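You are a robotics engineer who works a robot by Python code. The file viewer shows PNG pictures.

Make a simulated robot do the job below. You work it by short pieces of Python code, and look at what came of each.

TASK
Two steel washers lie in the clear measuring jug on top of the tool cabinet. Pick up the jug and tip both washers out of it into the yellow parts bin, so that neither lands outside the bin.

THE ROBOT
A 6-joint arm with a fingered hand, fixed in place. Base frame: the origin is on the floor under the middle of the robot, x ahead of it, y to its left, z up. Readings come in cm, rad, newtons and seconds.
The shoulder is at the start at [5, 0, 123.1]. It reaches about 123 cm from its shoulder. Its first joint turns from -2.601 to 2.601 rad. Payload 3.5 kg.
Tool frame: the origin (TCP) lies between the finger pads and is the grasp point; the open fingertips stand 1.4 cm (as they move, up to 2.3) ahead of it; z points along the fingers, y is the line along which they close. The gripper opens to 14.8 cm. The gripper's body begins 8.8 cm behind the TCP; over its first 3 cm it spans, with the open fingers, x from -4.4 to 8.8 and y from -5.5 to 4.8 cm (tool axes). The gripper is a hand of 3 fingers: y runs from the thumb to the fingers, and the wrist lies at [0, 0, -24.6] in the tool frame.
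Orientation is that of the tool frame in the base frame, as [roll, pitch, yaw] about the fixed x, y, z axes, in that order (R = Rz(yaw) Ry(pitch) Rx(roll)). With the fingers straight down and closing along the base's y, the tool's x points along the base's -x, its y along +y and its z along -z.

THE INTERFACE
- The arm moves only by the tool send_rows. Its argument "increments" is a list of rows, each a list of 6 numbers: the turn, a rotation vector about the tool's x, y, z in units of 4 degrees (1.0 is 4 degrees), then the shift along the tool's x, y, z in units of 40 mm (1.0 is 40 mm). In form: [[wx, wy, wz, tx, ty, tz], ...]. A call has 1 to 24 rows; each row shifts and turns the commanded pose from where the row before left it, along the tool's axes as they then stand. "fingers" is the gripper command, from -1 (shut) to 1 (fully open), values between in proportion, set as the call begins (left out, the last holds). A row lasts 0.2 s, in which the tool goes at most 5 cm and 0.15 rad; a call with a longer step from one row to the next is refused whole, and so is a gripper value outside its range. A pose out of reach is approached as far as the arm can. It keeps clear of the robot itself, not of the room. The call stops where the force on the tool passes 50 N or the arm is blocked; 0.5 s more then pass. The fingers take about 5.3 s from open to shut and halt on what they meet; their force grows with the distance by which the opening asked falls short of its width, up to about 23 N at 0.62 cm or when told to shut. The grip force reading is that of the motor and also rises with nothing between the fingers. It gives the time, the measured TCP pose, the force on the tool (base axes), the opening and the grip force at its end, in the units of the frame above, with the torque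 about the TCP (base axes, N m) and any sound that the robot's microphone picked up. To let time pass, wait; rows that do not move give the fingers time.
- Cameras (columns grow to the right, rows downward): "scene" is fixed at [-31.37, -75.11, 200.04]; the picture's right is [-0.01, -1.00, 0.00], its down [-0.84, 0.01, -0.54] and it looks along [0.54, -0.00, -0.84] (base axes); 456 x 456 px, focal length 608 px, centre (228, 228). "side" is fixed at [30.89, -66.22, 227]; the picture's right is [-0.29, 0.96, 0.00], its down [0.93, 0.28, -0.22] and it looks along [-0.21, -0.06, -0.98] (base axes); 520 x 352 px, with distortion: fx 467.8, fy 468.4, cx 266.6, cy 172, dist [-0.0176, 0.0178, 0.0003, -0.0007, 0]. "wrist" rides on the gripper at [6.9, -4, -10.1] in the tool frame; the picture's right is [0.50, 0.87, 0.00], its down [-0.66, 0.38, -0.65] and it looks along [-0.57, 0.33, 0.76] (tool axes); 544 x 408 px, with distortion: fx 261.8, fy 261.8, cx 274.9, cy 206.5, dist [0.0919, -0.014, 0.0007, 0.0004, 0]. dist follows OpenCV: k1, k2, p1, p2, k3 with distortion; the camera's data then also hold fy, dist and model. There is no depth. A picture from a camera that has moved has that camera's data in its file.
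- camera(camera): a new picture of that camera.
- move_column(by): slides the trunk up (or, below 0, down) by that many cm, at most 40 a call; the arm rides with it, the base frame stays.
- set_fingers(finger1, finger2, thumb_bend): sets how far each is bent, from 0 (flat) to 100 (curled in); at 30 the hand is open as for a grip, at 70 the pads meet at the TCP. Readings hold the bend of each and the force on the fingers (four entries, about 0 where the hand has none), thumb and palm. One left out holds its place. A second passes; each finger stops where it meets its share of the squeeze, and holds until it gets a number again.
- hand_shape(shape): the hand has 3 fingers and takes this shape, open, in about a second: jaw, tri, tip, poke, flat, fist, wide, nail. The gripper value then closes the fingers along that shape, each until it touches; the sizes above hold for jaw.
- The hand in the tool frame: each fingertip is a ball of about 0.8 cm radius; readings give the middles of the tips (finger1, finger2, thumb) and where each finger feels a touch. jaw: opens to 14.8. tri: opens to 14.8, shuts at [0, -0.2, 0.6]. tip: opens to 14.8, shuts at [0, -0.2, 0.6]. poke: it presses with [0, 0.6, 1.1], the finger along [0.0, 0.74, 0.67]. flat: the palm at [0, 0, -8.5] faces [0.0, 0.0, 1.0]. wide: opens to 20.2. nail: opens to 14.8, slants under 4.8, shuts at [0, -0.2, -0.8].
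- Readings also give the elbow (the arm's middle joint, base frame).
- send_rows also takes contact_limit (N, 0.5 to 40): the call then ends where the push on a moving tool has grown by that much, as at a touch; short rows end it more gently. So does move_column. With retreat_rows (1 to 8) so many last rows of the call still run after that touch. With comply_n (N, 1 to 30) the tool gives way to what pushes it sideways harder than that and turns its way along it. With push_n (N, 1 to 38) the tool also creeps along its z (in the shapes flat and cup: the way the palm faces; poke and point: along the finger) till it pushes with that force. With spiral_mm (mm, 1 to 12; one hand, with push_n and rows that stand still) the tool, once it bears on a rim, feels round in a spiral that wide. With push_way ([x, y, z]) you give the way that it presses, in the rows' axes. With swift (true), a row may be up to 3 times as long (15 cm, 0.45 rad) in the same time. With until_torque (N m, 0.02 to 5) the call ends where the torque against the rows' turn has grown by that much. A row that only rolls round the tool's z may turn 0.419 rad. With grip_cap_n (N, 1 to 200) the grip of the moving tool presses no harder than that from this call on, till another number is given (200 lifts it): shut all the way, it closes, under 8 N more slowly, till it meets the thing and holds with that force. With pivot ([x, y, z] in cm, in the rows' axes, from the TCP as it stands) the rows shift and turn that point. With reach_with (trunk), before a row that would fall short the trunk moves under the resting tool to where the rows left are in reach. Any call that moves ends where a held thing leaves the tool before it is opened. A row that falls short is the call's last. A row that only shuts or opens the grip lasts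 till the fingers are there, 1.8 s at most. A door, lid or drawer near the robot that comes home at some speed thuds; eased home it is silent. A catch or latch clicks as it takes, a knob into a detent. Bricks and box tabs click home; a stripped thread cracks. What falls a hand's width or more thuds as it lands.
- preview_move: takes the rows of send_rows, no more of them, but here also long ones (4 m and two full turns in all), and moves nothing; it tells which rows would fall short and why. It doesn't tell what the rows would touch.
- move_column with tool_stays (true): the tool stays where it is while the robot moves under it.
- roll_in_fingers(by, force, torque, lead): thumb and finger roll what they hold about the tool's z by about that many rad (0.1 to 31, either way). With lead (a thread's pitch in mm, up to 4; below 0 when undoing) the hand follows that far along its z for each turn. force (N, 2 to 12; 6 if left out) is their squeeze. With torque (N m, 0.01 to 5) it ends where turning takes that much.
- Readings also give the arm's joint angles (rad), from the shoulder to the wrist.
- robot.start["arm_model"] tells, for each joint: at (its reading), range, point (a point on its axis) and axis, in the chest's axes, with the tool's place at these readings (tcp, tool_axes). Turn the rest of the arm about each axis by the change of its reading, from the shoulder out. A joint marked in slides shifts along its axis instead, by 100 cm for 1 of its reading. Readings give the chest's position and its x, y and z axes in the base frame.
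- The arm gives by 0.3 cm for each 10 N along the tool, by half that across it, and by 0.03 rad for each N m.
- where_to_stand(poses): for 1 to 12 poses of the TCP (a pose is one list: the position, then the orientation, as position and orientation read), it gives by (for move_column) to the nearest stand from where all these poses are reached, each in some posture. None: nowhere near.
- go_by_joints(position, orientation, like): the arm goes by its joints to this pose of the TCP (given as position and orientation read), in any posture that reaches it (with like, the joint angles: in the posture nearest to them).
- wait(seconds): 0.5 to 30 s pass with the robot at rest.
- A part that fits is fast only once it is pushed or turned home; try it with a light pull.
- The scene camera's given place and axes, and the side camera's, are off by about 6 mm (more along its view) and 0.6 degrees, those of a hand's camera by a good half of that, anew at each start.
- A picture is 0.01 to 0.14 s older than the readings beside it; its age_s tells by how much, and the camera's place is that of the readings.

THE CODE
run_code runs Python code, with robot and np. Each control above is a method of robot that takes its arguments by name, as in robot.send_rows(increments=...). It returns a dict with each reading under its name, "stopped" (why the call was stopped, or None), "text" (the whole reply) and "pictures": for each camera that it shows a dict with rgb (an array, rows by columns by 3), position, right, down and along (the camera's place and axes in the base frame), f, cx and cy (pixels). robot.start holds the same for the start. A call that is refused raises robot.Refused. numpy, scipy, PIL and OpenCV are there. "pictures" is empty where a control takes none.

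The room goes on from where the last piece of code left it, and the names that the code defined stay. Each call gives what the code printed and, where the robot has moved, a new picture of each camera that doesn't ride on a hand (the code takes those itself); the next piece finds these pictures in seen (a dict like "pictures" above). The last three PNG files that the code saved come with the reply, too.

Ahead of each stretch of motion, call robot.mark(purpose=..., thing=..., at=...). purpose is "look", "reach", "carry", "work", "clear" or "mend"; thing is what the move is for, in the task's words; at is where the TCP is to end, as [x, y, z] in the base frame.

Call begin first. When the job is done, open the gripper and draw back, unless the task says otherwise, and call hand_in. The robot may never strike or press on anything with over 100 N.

Request:
begin()

```text
The code runs in /workdir/runs/start0.
clock: 0.0
position: [81.92, -32.27, 98.45]
orientation: [-3.14, -0.001, -3.141]
contact_force: [0.5, -0.2, -0.6]
torque: [-0.04, 0.01, -0.02]
finger_gap: 14.77
gripper_force: 0.0
shape: jaw
bend: [30.0, 30.0, 30.0]
finger forces: [0.1, 0.0, 0.1, 0.0, 0.0, 0.1]
fingertips: [[7.07, 4.08, 0.59], [-7.11, 4.13, 0.52], [-0.03, -8.15, 0.58]]
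joint angles: [0.398, 0.0, 0.173, 0.222, 0.0, -1.571, -1.969]
elbow: [72.75, -28.19, 123.04]
trunk travel left (down, up): [-74.6, 22.4]
chest position: [0.06, 0.03, 123.1]
chest axes: [[1.0, 0.0, 0.0], [0.0, 1.0, 0.0], [0.0, 0.0, 1.0]]
at 0 s; pictures: scene, side
```

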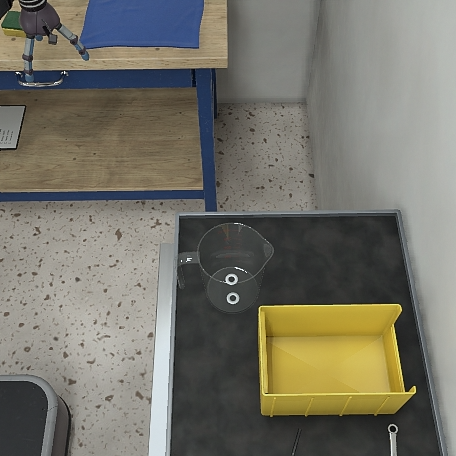

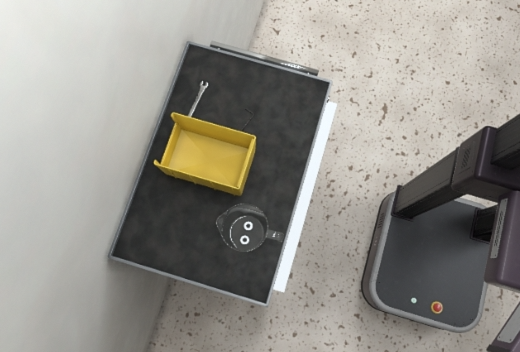

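```python
from PIL import Image
import cv2, json
s=robot.start
for k,v in s.items():
    if k not in('pictures','text'): print(k, v)
for c,p in s['pictures'].items():
    print(c,{k:(v if k!='rgb' else v.shape) for k,v in p.items()})
def crop(p,box,z,name):
    im=Image.fromarray(p['rgb'] if isinstance(p,dict) else p).crop(box)
    im=im.resize((im.width*z,im.height*z),Image.BICUBIC); im.save(name)
crop(s['pictures']['scene'],(160,200,300,340),7,'a.png')
crop(s['pictures']['side'],(195,180,305,280),9,'b.png')
w=robot.camera(camera='wrist')
print(w['text'])
crop(w['pictures']['wrist'],(0,0,544,408),2,'c.png')
```

```text
stopped None
clock 0.0
position [81.92, -32.27, 98.45]
orientation [-3.14, -0.001, -3.141]
contact_force [0.5, -0.2, -0.6]
torque [-0.04, 0.01, -0.02]
finger_gap 14.77
gripper_force 0.0
shape jaw
bend [30.0, 30.0, 30.0]
finger forces [0.1, 0.0, 0.1, 0.0, 0.0, 0.1]
fingertips [[7.07, 4.08, 0.59], [-7.11, 4.13, 0.52], [-0.03, -8.15, 0.58]]
joint angles [0.398, 0.0, 0.173, 0.222, 0.0, -1.571, -1.969]
elbow [72.75, -28.19, 123.04]
trunk travel left (down, up) [-74.6, 22.4]
chest position [0.06, 0.03, 123.1]
chest axes [[1.0, 0.0, 0.0], [0.0, 1.0, 0.0], [0.0, 0.0, 1.0]]
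arm_model {'at': [0.39724, 0.0, 0.17191, 0.22166, 0.0, -1.5708, -1.96803], 'range': [[-2.56563, 2.56563], [0.0, 0.0], [0.0, 0.27925], [0.0, 0.27925], [-2.86234, 2.86234], [-2.00713, 2.00713], [-3.00197, 3.00197]], 'point': [[5.0, 0.0, -10.99], [5.0, 0.0, 0.01], [50.37, -19.03, 0.01], [72.66, -28.38, 0.01], [72.66, -28.38, 0.01], [81.88, -32.24, 0.01], [81.88, -32.25, -6.49]], 'axis': [[0.0, 0.0, -1.0], [0.0, 0.0, 0.0], [0.9222, -0.3868, 0.0], [0.9222, -0.3868, 0.0], [0.9222, -0.3868, 0.0], [-0.3868, -0.9222, 0.0001], [-0.0001, 0.0, -1.0]], 'slides': [False, False, True, True, False, False, False], 'tcp': [81.88, -32.25, -24.56], 'tool_axes': [[-1.0, 0.0, 0.0001], [0.0, 1.0, 0.0], [-0.0001, 0.0, -1.0]]}
scene {'position': array([-31.37, -75.11, 200.04]), 'right': array([-0.0078, -1.    ,  0.    ]), 'down': array([-0.8441,  0.0066, -0.5361]), 'along': array([ 0.5361, -0.0042, -0.8441]), 'f': 607.9, 'cx': 228.0, 'cy': 228.0, 'age_s': 0.109, 'rgb': (456, 456, 3)}
wrist {'position': array([ 75.05, -36.13, 108.61]), 'right': array([-5.004e-01,  8.657e-01,  6.000e-04]), 'down': array([0.6558, 0.3786, 0.6532]), 'along': array([ 0.5653,  0.3273, -0.7572]), 'f': 261.8, 'cx': 274.9, 'cy': 206.5, 'fy': 261.8, 'dist': array([ 0.0919, -0.014 ,  0.0007,  0.0004,  0.    ]), 'model': 'radial', 'age_s': 0.116, 'rgb': (408, 544, 3)}
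side {'position': array([ 30.89, -66.22, 227.  ]), 'right': array([-0.29 ,  0.957,  0.   ]), 'down': array([ 0.9335,  0.2829, -0.2202]), 'along': array([-0.2107, -0.0639, -0.9755]), 'f': 467.8, 'cx': 266.6, 'cy': 172.0, 'fy': 468.4, 'dist': array([-0.0176,  0.0178,  0.0003, -0.0007,  0.    ]), 'model': 'radial', 'age_s': 0.099, 'rgb': (352, 520, 3)}
taken
at 0 s; pictures: a.png, b.png, c.png
```

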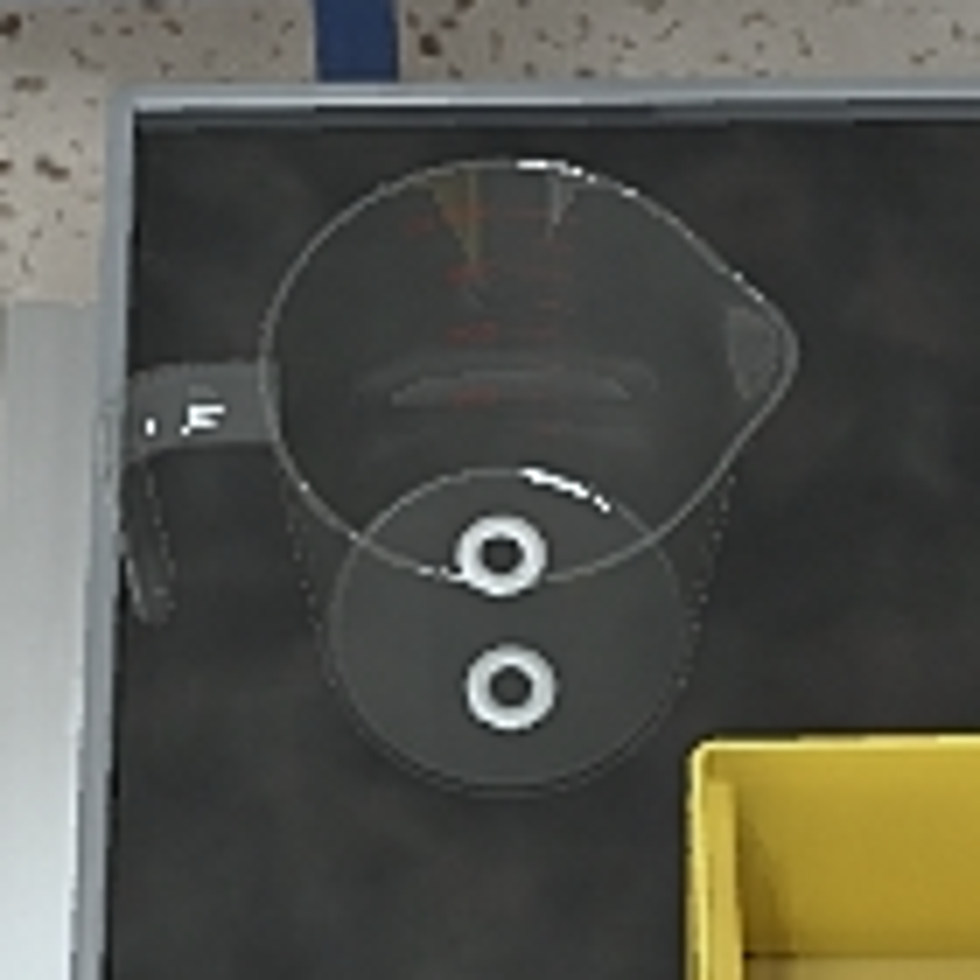

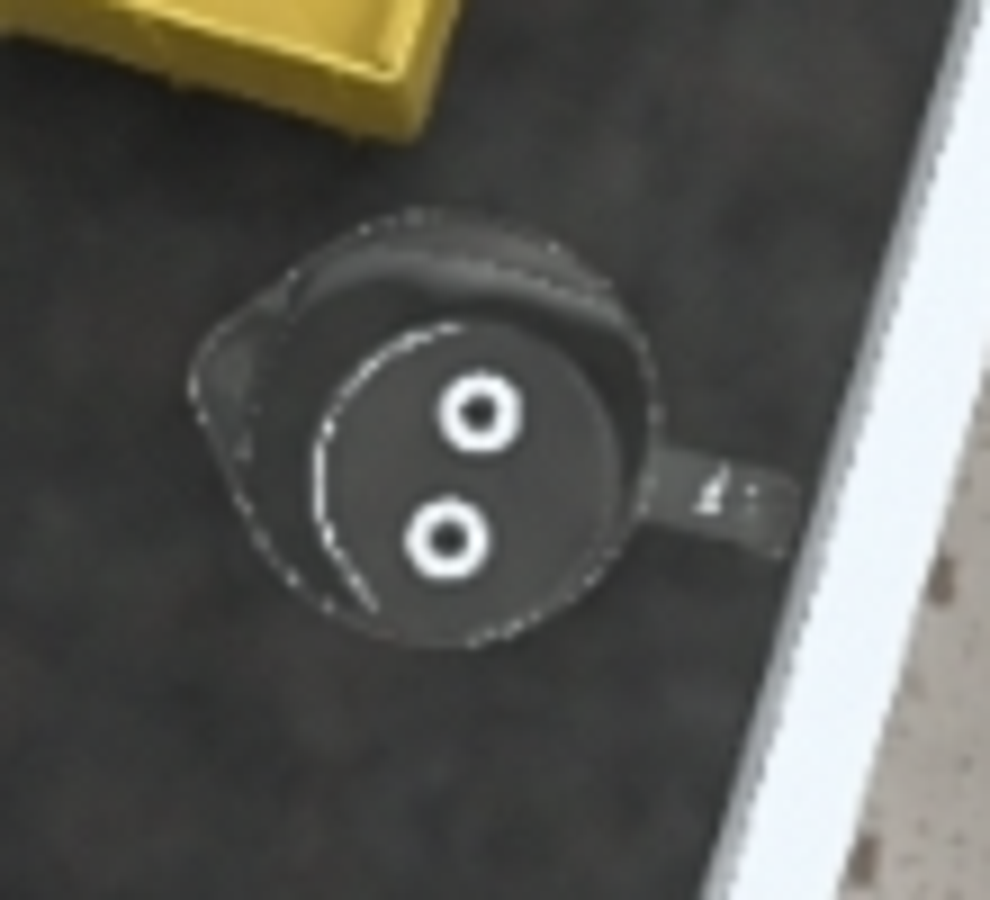

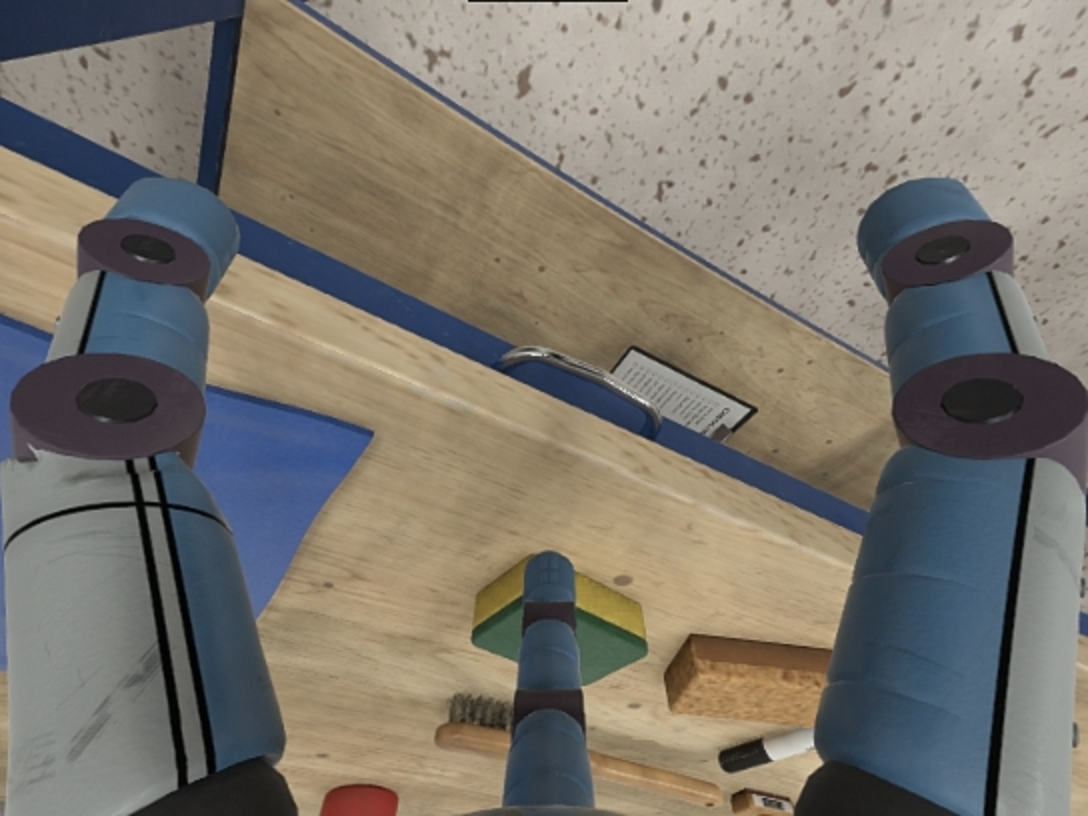

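```python
from scipy.spatial.transform import Rotation as Rot
from scipy.optimize import least_squares
np.set_printoptions(precision=2,suppress=True)
def ray(p,u,v):
    if 'dist' in p:
        K=np.array([[p['f'],0,p['cx']],[0,p['fy'],p['cy']],[0,0,1]])
        x,y=cv2.undistortPoints(np.array([[[u,v]]],float),K,np.array(p['dist']))[0,0]
    else: x,y=(u-p['cx'])/p['f'],(v-p['cy'])/p['f']
    d=p['along']+x*p['right']+y*p['down']
    return np.array(p['position']),d/np.linalg.norm(d)
def proj(p,X):
    X=np.atleast_2d(X)-p['position']
    z=X@p['along'];x=X@p['right']/z;y=X@p['down']/z
    if 'dist' in p:
        k1,k2,p1,p2,k3=p['dist'];r=x*x+y*y;g=1+k1*r+k2*r*r+k3*r**3
        x,y=x*g+2*p1*x*y+p2*(r+2*x*x),y*g+p1*(r+2*y*y)+2*p2*x*y
    return np.c_[p['cx']+p['f']*x,p['cy']+p.get('fy',p['f'])*y]
def tri(*obs):
    A=np.zeros((3,3));b=np.zeros(3);rs=[ray(*o) for o in obs]
    for o,d in rs:
        M=np.eye(3)-np.outer(d,d);A+=M;b+=M@o
    X=np.linalg.solve(A,b)
    return X,[round(float(np.linalg.norm(np.cross(X-o,d))),2) for o,d in rs]
def onz(p,u,v,z):
    o,d=ray(p,u,v);return o+d*(z-o[2])/d[2]
SC=s['pictures']['scene'];SI=s['pictures']['side']
a=lambda u,v:(SC,160+u/7,200+v/7)
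b=lambda u,v:(SI,195+u/9,180+v/9)
print('w1',tri(a(501,555),b(447,538)))
print('w2',tri(a(511,687),b(480,412)))
print('spout',tri(a(797,352),b(192,375)))
print('handle root +x',tri(a(268,362),b(640,520)))
print('handle root -x',tri(a(275,442),b(660,443)))
print('handle end +x',tri(a(125,378),b(780,558)))
print('handle end -x',tri(a(128,460),b(800,478)))
def avg(cam,n=12):
    ps=[robot.camera(camera=cam)['pictures'][cam] for i in range(n)]
    p=dict(ps[-1]);p['rgb']=np.mean([q['rgb'] for q in ps],0).round().astype(np.uint8);return p
SC=avg('scene');SI=avg('side')
crop(SC,(240,280,440,456),5,'a.png')
crop(SI,(135,70,295,210),6,'b.png')
crop(SI,(0,0,520,352),2,'c.png')
```

```text
w1 (array([ 22.89, -75.63,  96.09]), [0.6, 0.6])
w2 (array([ 18.89, -75.83,  96.08]), [0.62, 0.62])
spout (array([ 21.45, -82.87, 109.49]), [0.56, 0.56])
handle root +x (array([ 21.65, -69.77, 108.83]), [0.6, 0.6])
handle root -x (array([ 19.44, -69.92, 108.73]), [0.66, 0.66])
handle end +x (array([ 21.52, -65.96, 108.28]), [0.84, 0.84])
handle end -x (array([ 19.22, -66.09, 108.23]), [0.87, 0.87])
at 0 s; pictures: a.png, b.png, c.png
```

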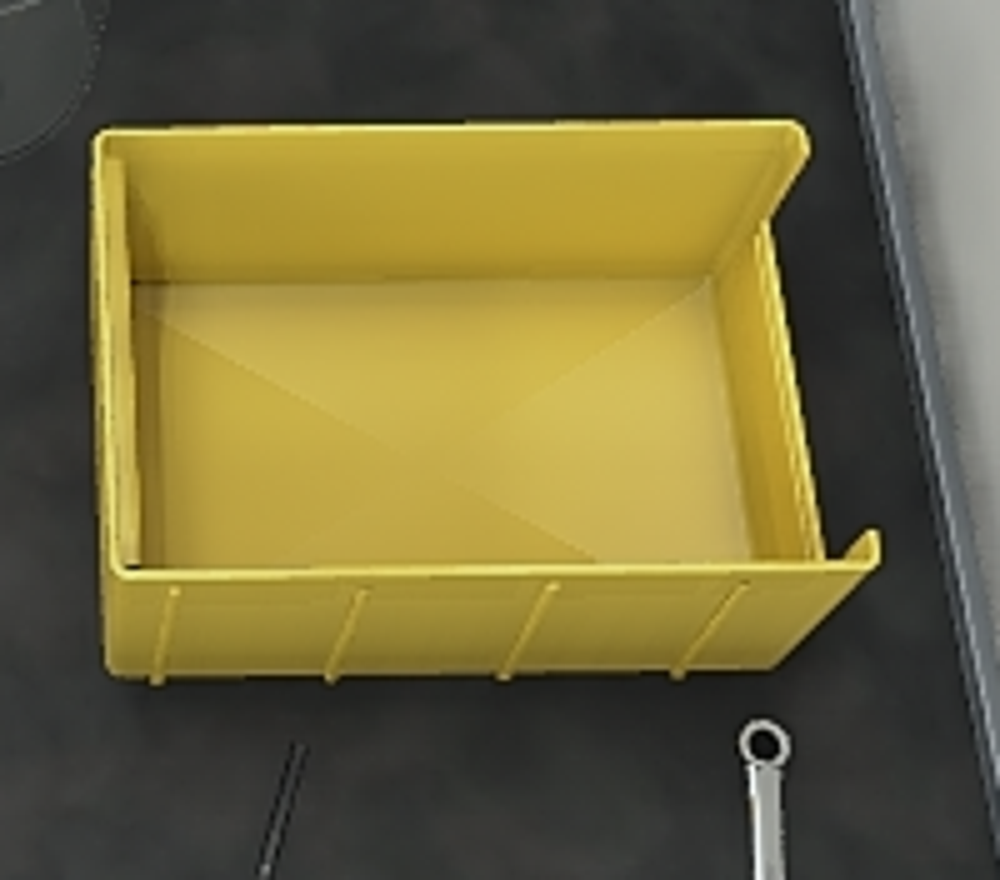

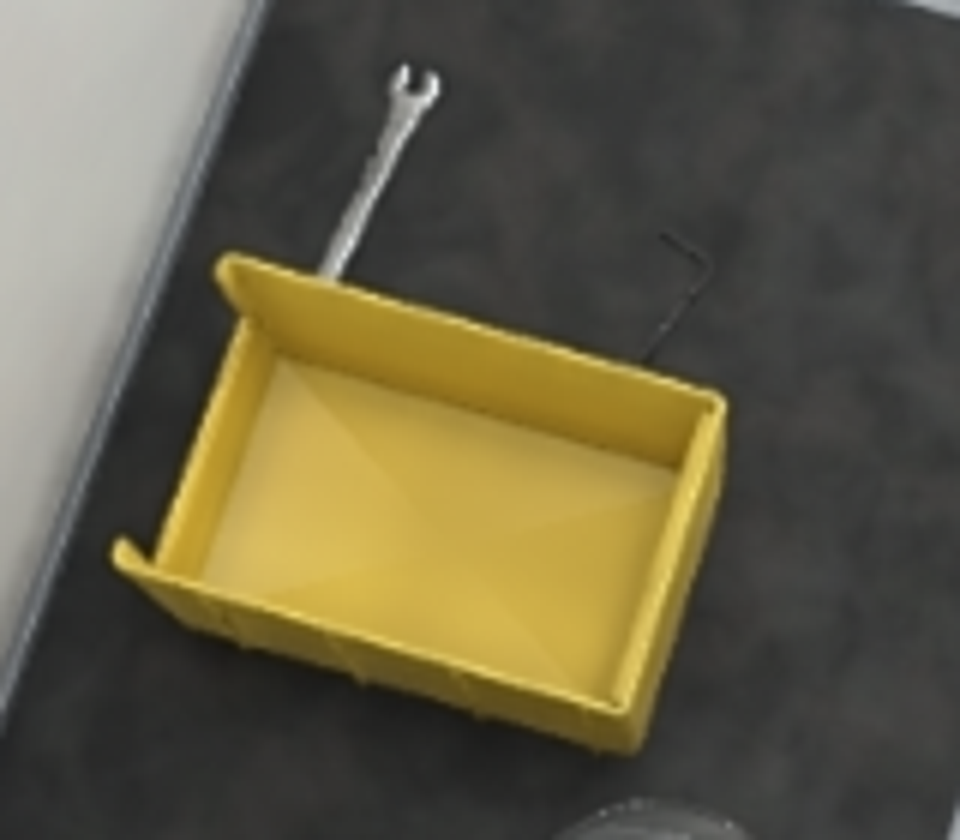

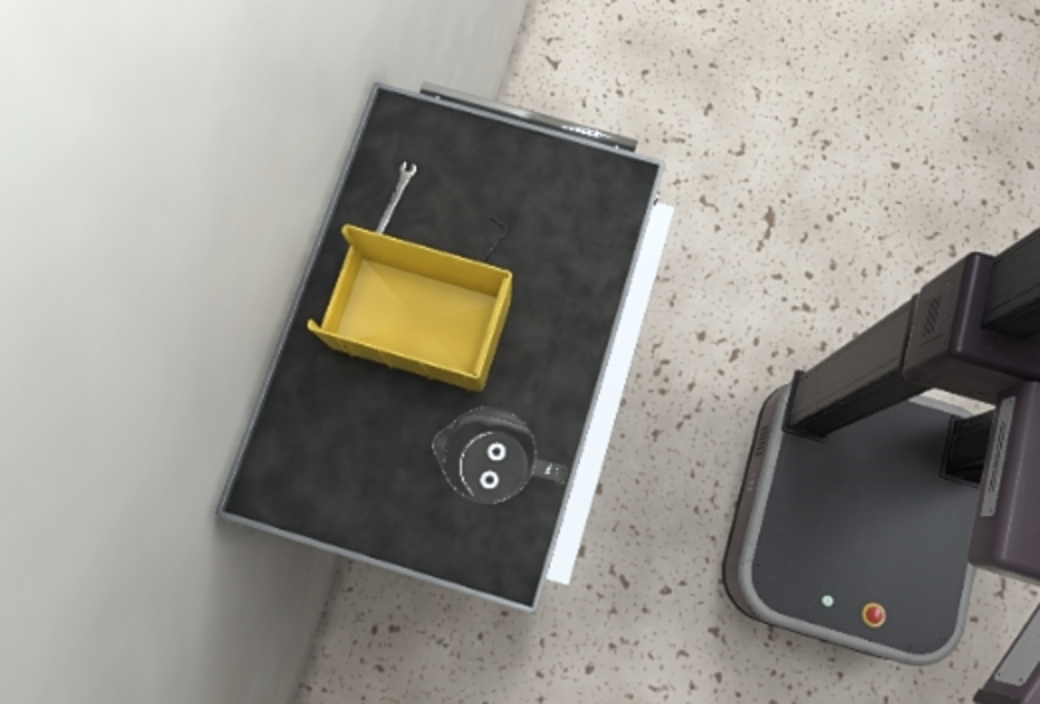

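```python
A=lambda u,v:(SC,240+u/5,280+v/5)
B=lambda u,v:(SI,135+u/6,70+v/6)
C=lambda u,v:(SI,u/2,v/2)
print('bin top +x near',tri(A(100,133),B(625,712)))
print('bin top -x near',tri(A(120,573),B(720,398)))
print('bin top +x far',tri(A(795,123),B(118,565)))
print('bin top -x far',tri(A(872,566),B(228,257)))
print('low wall +x',tri(A(762,225),B(158,565)))
print('cab +x near',tri((SC,176.5,213),C(533,610)))
print('cab +x far',tri((SC,399,211),C(219,515)))
for q in [(377,85),(662,162),(533,610),(219,515)]: print('cab',onz(*C(*q),97))
for q in [(135,282),(712,277),(110,672),(775,668)]: print('bin floor sc',onz(*A(*q),96))
for q in [(277,355),(680,470),(638,752)]: print('bin floor si',onz(*B(*q),96))
def fitc(P):
    P=np.array(P)[:,:2];r=least_squares(lambda c:np.linalg.norm(P-c[:2],axis=1)-c[2],[*P.mean(0),5]);return r.x,np.abs(r.fun).max()
for z in (109,109.5,110):
    print(z,fitc([onz(*a(*q),z) for q in [(265,370),(300,255),(400,180),(520,162),(630,192),(303,487),(355,537),(430,570),(560,578),(650,540)]]),
     fitc([onz(*b(*q),z) for q in [(365,230),(420,213),(552,247),(630,325),(657,412),(640,510),(590,580),(510,633),(470,642),(330,607)]]))
print(fitc([onz(*a(*q),96) for q in [(330,630),(370,520),(490,468),(605,502),(690,620),(650,735),(510,788),(380,740)]]),
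  fitc([onz(*b(*q),96) for q in [(450,327),(370,365),(320,460),(335,550),(375,605),(620,470),(570,365)]]))
def enh(p,box,z,name,lo=30,hi=130):
    r=np.clip((p['rgb'].astype(float)-lo)/(hi-lo),0,1)*255
    crop(r.astype(np.uint8),box,z,name)
enh(SC,(160,200,300,340),7,'a.png');enh(SI,(195,180,305,280),9,'b.png')
crop(SC,(0,0,456,456),2,'c.png')
```

```text
bin top +x near (array([ 11.51, -80.14, 108.04]), [0.61, 0.61])
bin top -x near (array([ -3.16, -80.3 , 107.99]), [0.53, 0.53])
bin top +x far (array([  11.66, -103.22,  108.12]), [0.56, 0.56])
bin top -x far (array([  -3.13, -103.3 ,  108.05]), [0.5, 0.5])
low wall +x (array([  10.29, -103.1 ,  102.88]), [0.58, 0.58])
cab +x near (array([ 37.81, -64.65,  96.87]), [0.49, 0.49])
cab +x far (array([  38.28, -110.04,   96.24]), [0.79, 0.79])
cab [ -28.92 -109.18   97.  ]
cab [-29.36 -64.41  97.  ]
cab [ 37.74 -64.17  97.  ]
cab [  38.24 -108.97   97.  ]
bin floor sc [ 11.26 -82.55  96.  ]
bin floor sc [  11.29 -103.59   96.  ]
bin floor sc [ -2.81 -81.1   96.  ]
bin floor sc [  -2.85 -103.7    96.  ]
bin floor si [  -2.45 -102.51   96.  ]
bin floor si [ -2.6  -81.92  96.  ]
bin floor si [ 11.16 -79.7   96.  ]
109 (array([ 21.5 , -76.24,   6.  ]), np.float64(0.06765384499909377)) (array([ 20.69, -75.2 ,   5.97]), np.float64(0.09003013892641754))
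109.5 (array([ 21.21, -76.24,   5.97]), np.float64(0.06728228390514435)) (array([ 20.74, -75.16,   5.94]), np.float64(0.08964865533173239))
110 (array([ 20.92, -76.23,   5.94]), np.float64(0.06691072278839005)) (array([ 20.78, -75.12,   5.92]), np.float64(0.08926717168740606))
(array([ 20.84, -76.4 ,   4.88]), np.float64(0.2017916507713542)) (array([ 20.9 , -74.93,   4.72]), np.float64(0.08605385441368796))
at 0 s; pictures: a.png, b.png, c.png
```

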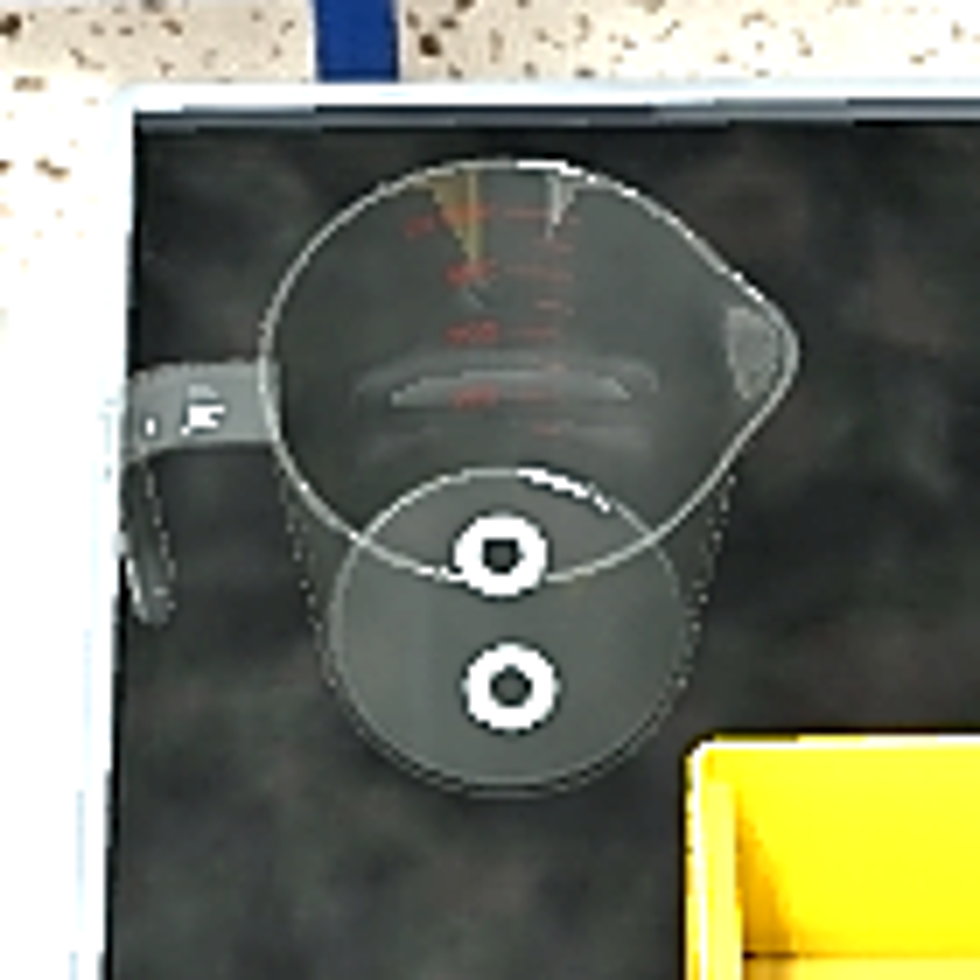

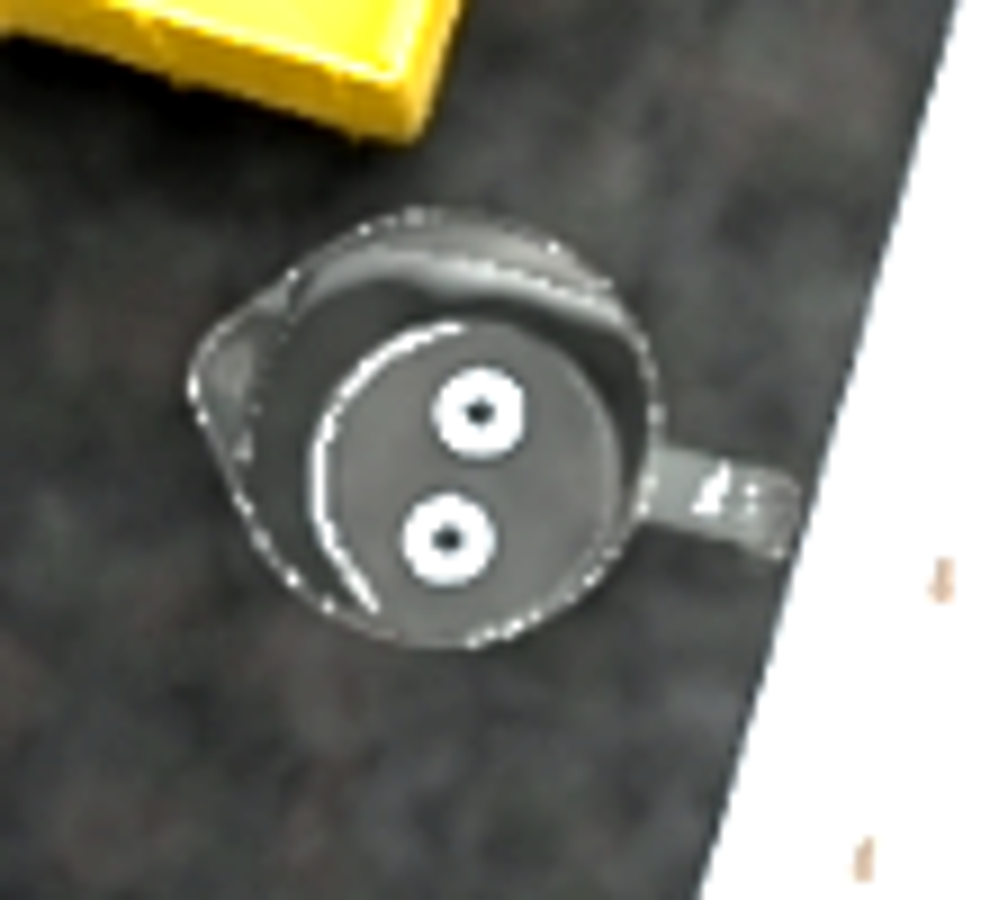

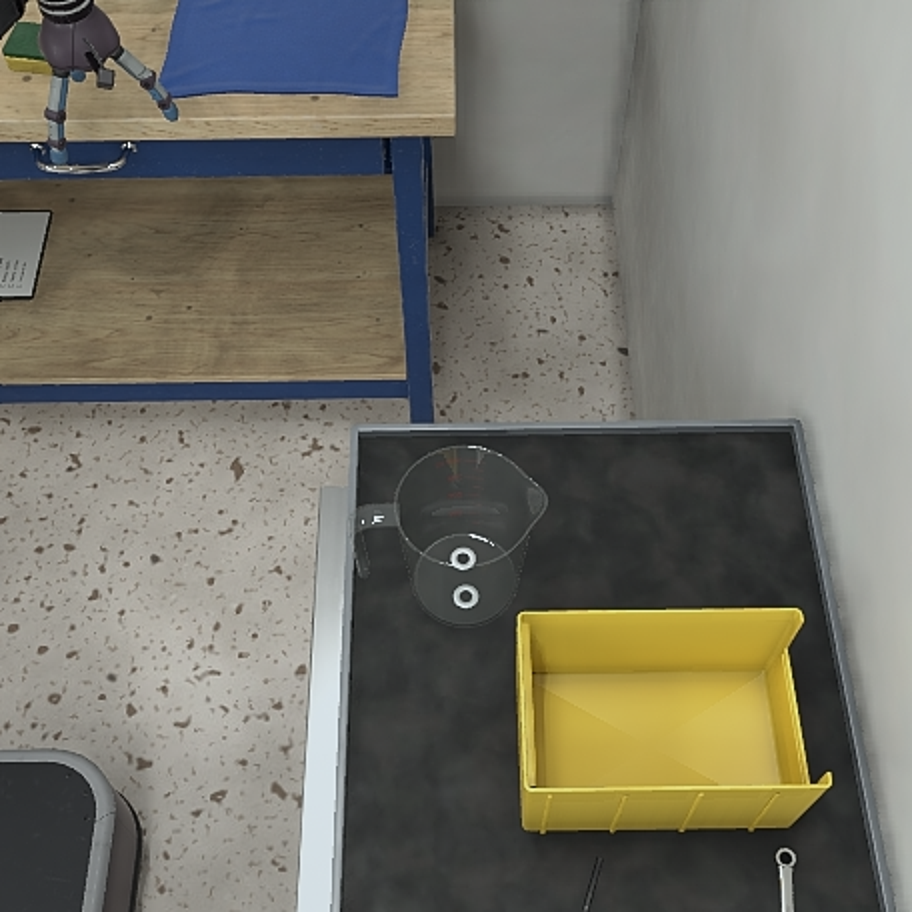

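```python
def onx(p,u,v,x):
    o,d=ray(p,u,v);return o+d*(x-o[0])/d[0]
for q in [(150,622),(170,612),(138,610),(120,520),(120,465),(145,470)]: print(q,onx(*a(*q),19.15))
def Rx(t):return Rot.from_rotvec([t,0,0]).as_matrix()
def Ry(t):return Rot.from_rotvec([0,t,0]).as_matrix()
def Rz(t):return Rot.from_rotvec([0,0,t]).as_matrix()
T0=np.array([[0,0,1],[1,0,0],[0,1,0]],float) # tool axes at zero wrist angles: x left, y up, z forward
def fk(q1,rad,z,q4,q5,q6):
    R=Rz(-q1)@Rx(q4)@Ry(-q5)@Rx(q6)@T0
    W=np.array([5+rad*np.cos(q1),-rad*np.sin(q1),z]);return W+24.6*R[:,2],R
def ik(p,R):
    W=p-24.6*R[:,2];q1=-np.arctan2(W[1],W[0]-5);rad=np.hypot(W[0]-5,W[1])
    e=Rot.from_matrix(Rz(q1)@R@T0.T).as_euler('XYX')
    return np.array([q1,rad,W[2],e[0],-e[1],e[2]])
def pose(r):return np.array(r['position'],float),Rot.from_euler('xyz',r['orientation']).as_matrix()
def rows(start,poses):
    p,R=start;out=[]
    for p2,R2 in poses:
        out.append([float(x) for x in np.r_[np.degrees(Rot.from_matrix(R.T@R2).as_rotvec())/4,R.T@(p2-p)/4]]);p,R=p2,R2
    return out
cmd=pose(s);print(ik(*cmd))
def Rg(yaw,pitch=0): # fingers along +x (turned by yaw), tool x up
    return Rz(np.radians(yaw))@Ry(np.radians(pitch))@np.array([[0,0,1],[0,-1,0],[1,0,0]],float)
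print('grasp',ik(np.array([19.2,-66.8,103.5]),Rg(4.5)))
print('pre',ik(np.array([13,-67.3,103.5]),Rg(4.5)))
def bez(P,t):
    P=[np.array(x,float) for x in P]
    while len(P)>1:P=[(1-t)*x+t*y for x,y in zip(P[:-1],P[1:])]
    return P[0]
def slerp(R0,R1,t):return R0@Rot.from_rotvec(t*Rot.from_matrix(R0.T@R1).as_rotvec()).as_matrix()
def ease(n,k=4):
    v=np.minimum(np.minimum(np.arange(1,n+1),np.arange(n,0,-1))/k,1);return np.cumsum(v)/v.sum()
P1=np.array([12.5,-60,109.]);R1=Rg(4.5)
path=[(bez([cmd[0],[62,-42,108],[20,-46,113],P1],t),slerp(cmd[1],R1,t)) for t in ease(24,3)]
for p,R in path:print(p,ik(p,R),p-24.6*R[:,2])
rw=rows(cmd,path);print(np.linalg.norm(np.array(rw)[:,:3],axis=1).max()*4,np.linalg.norm(np.array(rw)[:,3:],axis=1).max()*4)
print(robot.preview_move(increments=rw)['text'])
```

```text
(150, 622) [ 19.15 -66.95  99.74]
(170, 612) [ 19.15 -67.51 100.31]
(138, 610) [ 19.15 -66.68 100.44]
(120, 520) [ 19.15 -66.56 105.42]
(120, 465) [ 19.15 -66.76 108.28]
(145, 470) [ 19.15 -67.36 108.02]
[  0.4   83.42 123.05  -0.    -1.57  -1.97]
grasp [  1.72  69.5  103.5    1.57  -1.8    0.  ]
pre [  1.81  71.17 103.5    1.57  -1.88   0.  ]
[ 81.   -32.71  98.88] [  0.41  83.09 123.47   0.03  -1.59  -1.95] [ 81.04 -33.48 123.47]
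[ 79.07 -33.56  99.72] [  0.45  82.34 124.21   0.09  -1.61  -1.92] [ 79.07 -35.96 124.21]
[ 75.98 -34.79 100.94] [  0.51  81.05 125.06   0.18  -1.66  -1.88] [ 75.72 -39.59 125.06]
[ 72.68 -35.97 102.09] [  0.57  79.59 125.63   0.27  -1.7   -1.83] [ 71.92 -43.09 125.63]
[ 69.2  -37.1  103.18] [  0.64  78.02 125.91   0.35  -1.75  -1.77] [ 67.71 -46.4  125.91]
[ 65.58 -38.2  104.2 ] [  0.71  76.38 125.91   0.44  -1.8   -1.72] [ 63.15 -49.51 125.91]
[ 61.84 -39.27 105.16] [  0.78  74.72 125.67   0.52  -1.84  -1.66] [ 58.28 -52.38 125.67]
[ 58.02 -40.32 106.04] [  0.85  73.09 125.19   0.61  -1.89  -1.6 ] [ 53.16 -54.99 125.19]
[ 54.15 -41.37 106.85] [  0.93  71.54 124.5    0.69  -1.94  -1.53] [ 47.83 -57.3  124.5 ]
[ 50.26 -42.41 107.58] [  1.01  70.11 123.63   0.77  -1.99  -1.45] [ 42.38 -59.31 123.63]
[ 46.38 -43.46 108.23] [  1.09  68.82 122.6    0.86  -2.04  -1.37] [ 36.85 -61.01 122.6 ]
[ 42.55 -44.53 108.81] [  1.17  67.71 121.46   0.94  -2.08  -1.27] [ 31.31 -62.39 121.46]
[ 38.8  -45.63 109.29] [  1.25  66.78 120.22   1.02  -2.12  -1.17] [ 25.83 -63.45 120.22]
[ 35.15 -46.76 109.7 ] [  1.33  66.04 118.92   1.11  -2.15  -1.06] [ 20.47 -64.21 118.92]
[ 31.65 -47.94 110.01] [  1.41  65.49 117.6    1.19  -2.17  -0.94] [ 15.29 -64.68 117.6 ]
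[ 28.31 -49.17 110.23] [  1.49  65.1  116.27   1.27  -2.18  -0.82] [ 10.38 -64.88 116.27]
[ 25.19 -50.46 110.35] [  1.56  64.85 114.98   1.34  -2.18  -0.69] [  5.77 -64.84 114.98]
[ 22.3  -51.82 110.38] [  1.62  64.69 113.74   1.41  -2.17  -0.57] [  1.55 -64.6  113.74]
[ 19.67 -53.26 110.32] [  1.68  64.61 112.57   1.46  -2.14  -0.44] [ -2.25 -64.2  112.57]
[ 17.35 -54.79 110.15] [  1.73  64.55 111.5    1.51  -2.1   -0.32] [ -5.55 -63.68 111.5 ]
[ 15.36 -56.42 109.87] [  1.78  64.48 110.54   1.54  -2.05  -0.21] [ -8.31 -63.1  110.54]
[ 13.73 -58.15 109.49] [  1.81  64.38 109.71   1.56  -1.99  -0.1 ] [-10.48 -62.49 109.71]
[ 12.86 -59.37 109.18] [  1.83  64.29 109.22   1.57  -1.94  -0.03] [-11.58 -62.11 109.22]
[ 12.5 -60.  109. ] [  1.84  64.23 109.     1.57  -1.92   0.  ] [-12.02 -61.93 109.  ]
8.041153855874988 4.093473869607365
would fall short: row 1, 2, 3, 4, 5, 6, 7, 8, 9, 10, 11, 12, 13, 14, 15, 16, 17, 18, 19, 20, 21, 22, 23, 24 (row 1: the arm can't take that pose from this posture; short by 0.9 cm and 0.035 rad; no clear posture reaches the last pose from here; with reach_with the robot looks for a place from which the rows are in reach)
fingertips at the last pose, as now bent (base frame): [[13.4, -64.0, 116.0], [13.4, -64.0, 101.8], [12.4, -51.8, 109.0]]
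at 0 s; pictures: scene, side
```

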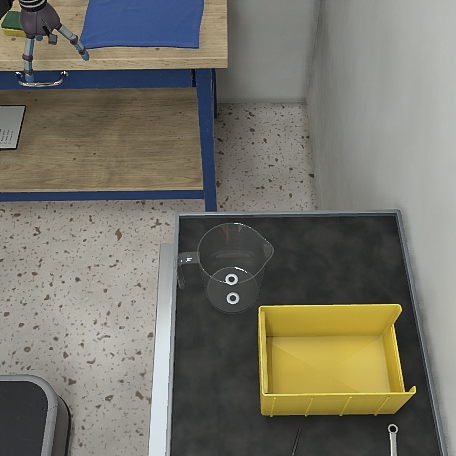

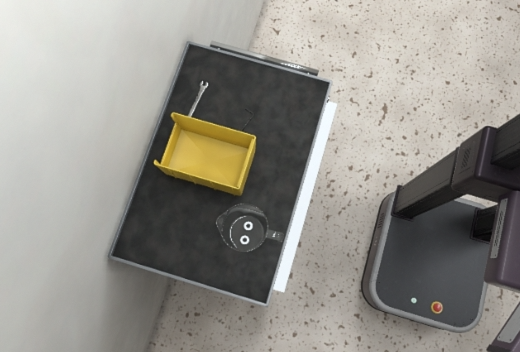

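```python
def pv(rw):
    try: print(robot.preview_move(increments=rw)['text'])
    except robot.Refused as e: print('refused',e)
print('up');pv([[0,0,0,0,0,-.25]]*20)
print('down');pv([[0,0,0,0,0,.25]]*20)
print('horiz');pv([[0,0,0,.25,0,0]]*10)
q0=ik(*cmd);q1=ik(P1,R1)
qq=q1.copy();qq[2]=q0[2]
print('joint path level');pv(rows(cmd,[fk(*(q0+(qq-q0)*t)) for t in ease(24,3)]))
print('joint path');pv(rows(cmd,[fk(*(q0+(q1-q0)*t)) for t in ease(24,3)]))
print(robot.where_to_stand(poses=[[*map(float,P1),*map(float,Rot.from_matrix(R1).as_euler('xyz'))]])['text'])
```

```text
up
would fall short: row 1, 2, 3, 4, 5, 6, 7, 8, 9, 10, 11, 12, 13, 14, 15, 16, 17, 18, 19, 20 (row 1: the arm can't take that pose from this posture; short by 1.0 cm and 0.0 rad; the last pose is in reach with the trunk moved by 20.0 cm; with reach_with the robot looks for a place from which the rows are in reach)
fingertips at the last pose, as now bent (base frame): [[74.8, -28.1, 117.9], [89.0, -28.1, 117.9], [81.9, -40.4, 117.9]]
down
would fall short: row 1, 2, 3, 4, 5, 6, 7, 8, 9, 10, 11, 12, 13, 14, 15, 16, 17, 18, 19, 20 (row 1: the arm can't take that pose from this posture; short by 1.0 cm and 0.0 rad; the last pose is in reach with the trunk moved by -20.0 cm; with reach_with the robot looks for a place from which the rows are in reach)
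fingertips at the last pose, as now bent (base frame): [[74.8, -28.1, 77.9], [89.0, -28.1, 77.9], [81.9, -40.4, 77.9]]
horiz
every row is in reach
fingertips at the last pose, as now bent (base frame): [[64.8, -28.1, 97.9], [79.0, -28.1, 97.9], [71.9, -40.4, 97.9]]
joint path level
every row is in reach
fingertips at the last pose, as now bent (base frame): [[13.3, -64.0, 130.1], [13.3, -64.0, 115.9], [12.4, -51.8, 123.0]]
joint path
would fall short: row 2, 3, 4, 5, 6, 7, 8, 9, 10, 11, 12, 13, 14, 15, 16, 17, 18, 19, 20, 21, 22, 23, 24 (row 2: the arm can't take that pose from this posture; short by 2.6 cm and 0.122 rad; no clear posture reaches the last pose from here; with reach_with the robot looks for a place from which the rows are in reach)
fingertips at the last pose, as now bent (base frame): [[13.3, -64.0, 116.1], [13.4, -64.0, 101.9], [12.4, -51.7, 109.0]]
by: None
at 0 s; pictures: scene, side
```

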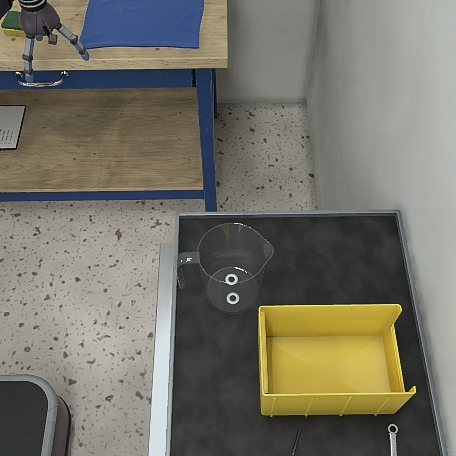

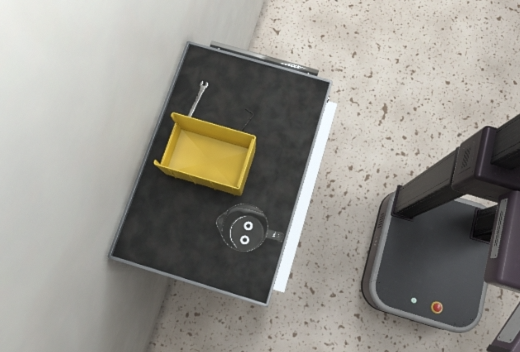

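```python
import warnings;warnings.filterwarnings('ignore')
def P6(p,R):return [*map(float,p),*map(float,Rot.from_matrix(R).as_euler('xyz'))]
for z in (108.05,103.05,104.05):
    print(z,robot.where_to_stand(poses=[P6([13.5,-67.5,z],Rg(4.5)),P6([19.5,-67,z],Rg(4.5))])['text'])
print('pour',robot.where_to_stand(poses=[P6([3.2,-91,123.05],Rg(0)@Rz(np.radians(t))) for t in (0,45,90,135)])['text'])
P1=np.array([13.5,-67.5,q0[2]]);qq=ik(P1,Rg(4.5))
path=[fk(*(q0+(qq-q0)*t)) for t in ease(24,4)]
for p,R in path[::2]:print(p,p-24.6*R[:,2])
rw=rows(cmd,path);print(np.linalg.norm(np.array(rw)[:,:3],axis=1).max()*4,np.linalg.norm(np.array(rw)[:,3:],axis=1).max()*4)
pv(rw)
W0=w['pictures']['wrist']
print('bench cloth corner',tri((SC,80,48),(W0,187,216)))
```

```text
108.05 by: None
103.05 by: -20.0
104.05 by: None
pour by: None
[ 81.34 -33.03  98.45] [ 81.26 -33.45 123.05]
[ 78.39 -36.7   98.61] [ 77.58 -39.34 123.05]
[ 73.47 -42.12  99.31] [ 70.76 -47.96 123.05]
[ 68.29 -47.06 100.56] [ 62.96 -55.48 123.05]
[ 62.81 -51.6  102.33] [ 54.34 -61.8  123.05]
[ 56.95 -55.74 104.57] [ 45.08 -66.82 123.05]
[ 50.63 -59.46 107.21] [ 35.38 -70.49 123.05]
[ 43.79 -62.65 110.2 ] [ 25.42 -72.79 123.05]
[ 36.38 -65.2  113.45] [ 15.39 -73.71 123.05]
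[ 28.44 -66.93 116.88] [  5.49 -73.28 123.05]
[ 20.03 -67.68 120.4 ] [ -4.12 -71.55 123.05]
[ 14.6  -67.58 122.61] [ -9.89 -69.83 123.05]
10.041241862877014 4.613853156223111
every row is in reach
fingertips at the last pose, as now bent (base frame): [[14.3, -71.5, 130.1], [14.3, -71.5, 115.9], [13.3, -59.3, 123.0]]
bench cloth corner (array([102.67, -34.42,  82.63]), [0.65, 0.65])
at 0 s; pictures: scene, side
```

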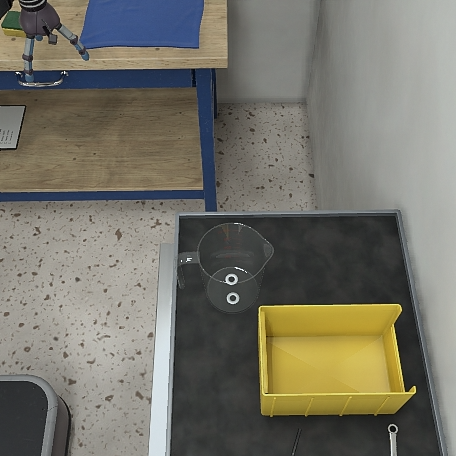

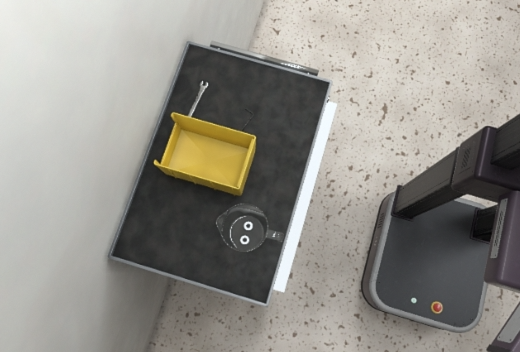

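```python
pp=[fk(*(q0+(qq-q0)*t)) for t in np.linspace(0,1,7)[1:]]+[(np.array([3.2,-91,q0[2]]),Rg(0)@Rz(np.radians(t))) for t in range(0,151,15)]
print(ik(*pp[6]),ik(*pp[-1]))
pv(rows(cmd,pp))
def swing(bl,lag,k=3):
    out=[]
    for t in ease(24,k):
        Rj=fk(*(q0+(qq-q0)*t))[1];R=slerp(slerp(cmd[1],Rg(4.5),t),Rj,bl)
        u=t-lag*t*(1-t);q=q0+(qq-q0)*u;rad=q[1]-16*u*(1-u)
        W=np.array([5+rad*np.cos(q[0]),-rad*np.sin(q[0]),q0[2]]);out.append((W+24.6*R[:,2],R))
    return out
for bl in (.4,.5,.55,.6):
  for lag in (0,.15,.3):
    path=swing(bl,lag);rw=np.array(rows(cmd,path))
    print(bl,lag,np.linalg.norm(rw[:,:3],axis=1).max()*4,np.linalg.norm(rw[:,3:],axis=1).max()*4,min(ik(*x)[4] for x in path))
for p,R in swing(.5,.15)[::2]:print(p,p-24.6*R[:,2])
```

```text
[  1.85  94.75 123.05   1.57  -1.85   0.  ] [  1.85  94.75 123.05   1.57  -1.85   2.62]
every row is in reach
fingertips at the last pose, as now bent (base frame): [[3.7, -91.0, 114.8], [3.7, -83.9, 127.1], [3.7, -98.1, 127.1]]
0.4 0 8.545200642977404 4.395275671848372 -1.940719736972258
0.4 0.15 8.545200642977404 4.939411236214618 -1.900753834012523
0.4 0.3 8.545200642977404 5.495965492979778 -1.8761601126512284
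0.5 0 8.700743559162964 4.408391785977354 -1.9153651013391846
0.5 0.15 8.700743559162964 4.953777317162139 -1.8801157044220973
0.5 0.3 8.700743559162964 5.511060589200812 -1.8761601126512282
0.55 0 8.782541816538556 4.416020800352024 -1.9035381159487148
0.55 0.15 8.782541816538556 4.961733520714574 -1.8761601126512282
0.55 0.3 8.782541816538556 5.519142319887789 -1.8761601126512282
0.6 0 8.866926342807677 4.424356723990852 -1.8925913997942356
0.6 0.15 8.866926342807677 4.9701997589145925 -1.8761601126512282
0.6 0.3 8.866926342807677 5.527576048371512 -1.8761601126512282
[ 81.05 -32.81  98.46] [ 81.02 -33.47 123.05]
[ 76.81 -35.37  98.8 ] [ 76.09 -39.46 123.05]
[ 71.93 -38.25  99.86] [ 69.56 -46.11 123.05]
[ 67.19 -41.11 101.57] [ 62.4  -52.11 123.05]
[ 62.45 -44.12 103.86] [ 54.66 -57.39 123.05]
[ 57.53 -47.39 106.59] [ 46.39 -61.89 123.05]
[ 52.19 -50.96 109.61] [ 37.65 -65.56 123.05]
[ 46.22 -54.74 112.74] [ 28.5  -68.34 123.05]
[ 39.44 -58.57 115.78] [ 19.   -70.18 123.05]
[ 31.73 -62.18 118.59] [  9.21 -71.02 123.05]
[ 23.06 -65.27 121.04] [ -0.82 -70.79 123.05]
[ 15.15 -67.2  122.75] [ -9.32 -69.74 123.05]
at 0 s; pictures: scene, side
```

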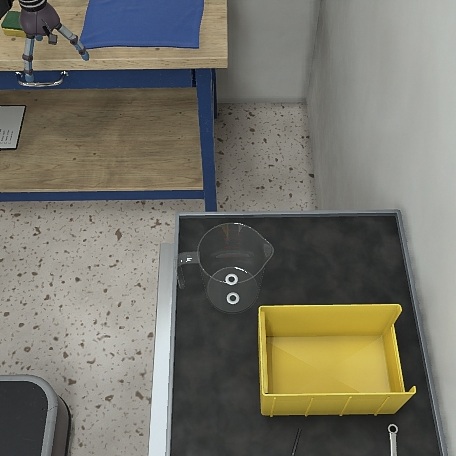

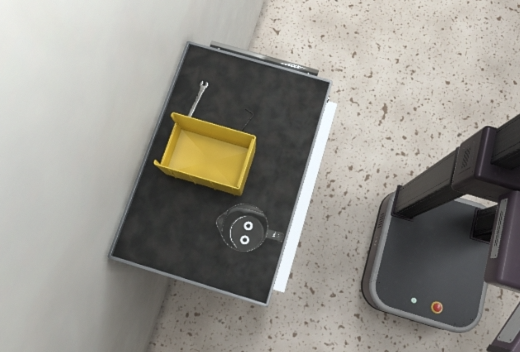

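```python
path=swing(.35,.12);rw=rows(cmd,path)
t=robot.preview_move(increments=rw)['text'];print(t)
assert t.startswith('every')
robot.mark(purpose='reach',thing='measuring jug',at=[19.9,-66.9,103.6])
r=robot.send_rows(increments=rw,fingers=-0.35);print(r['text'])
cmd=path[-1]
W1=avg('wrist',8);SC1=avg('scene',8);SI1=avg('side',8);r1=r
crop(W1,(0,0,544,408),2,'a.png');crop(SC1,(0,0,456,456),2,'b.png');crop(SI1,(0,0,520,352),2,'c.png')
```

```text
every row is in reach
fingertips at the last pose, as now bent (base frame): [[14.3, -71.5, 130.1], [14.3, -71.5, 115.9], [13.4, -59.3, 123.0]]
clock: 5.6
position: [13.31, -67.39, 123.02]
orientation: [-3.023, -1.568, -0.039]
contact_force: [-0.6, 0.0, -0.2]
torque: [-0.01, -0.01, 0.01]
finger_gap: 4.78
gripper_force: 0.0
shape: jaw
bend: [57.0, 57.0, 57.0]
finger forces: [0.1, 0.1, 0.1, 0.0, 0.0, 0.0]
fingertips: [[2.73, 1.58, 0.58], [-2.63, 1.59, 0.66], [0.1, -3.19, 0.66]]
joint angles: [1.801, 0.0, 0.115, 0.155, 1.569, -1.88, 0.0]
elbow: [-9.39, -59.53, 122.92]
joints allow a turn about the tool's z of: [2.967, -2.967]
trunk travel left (down, up): [-74.6, 22.4]
chest position: [0.05, 0.02, 123.1]
chest axes: [[1.0, 0.0, 0.0001], [0.0, 1.0, 0.0001], [-0.0001, -0.0001, 1.0]]
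at 6 s; pictures: scene, side, a.png, b.png, c.png
```

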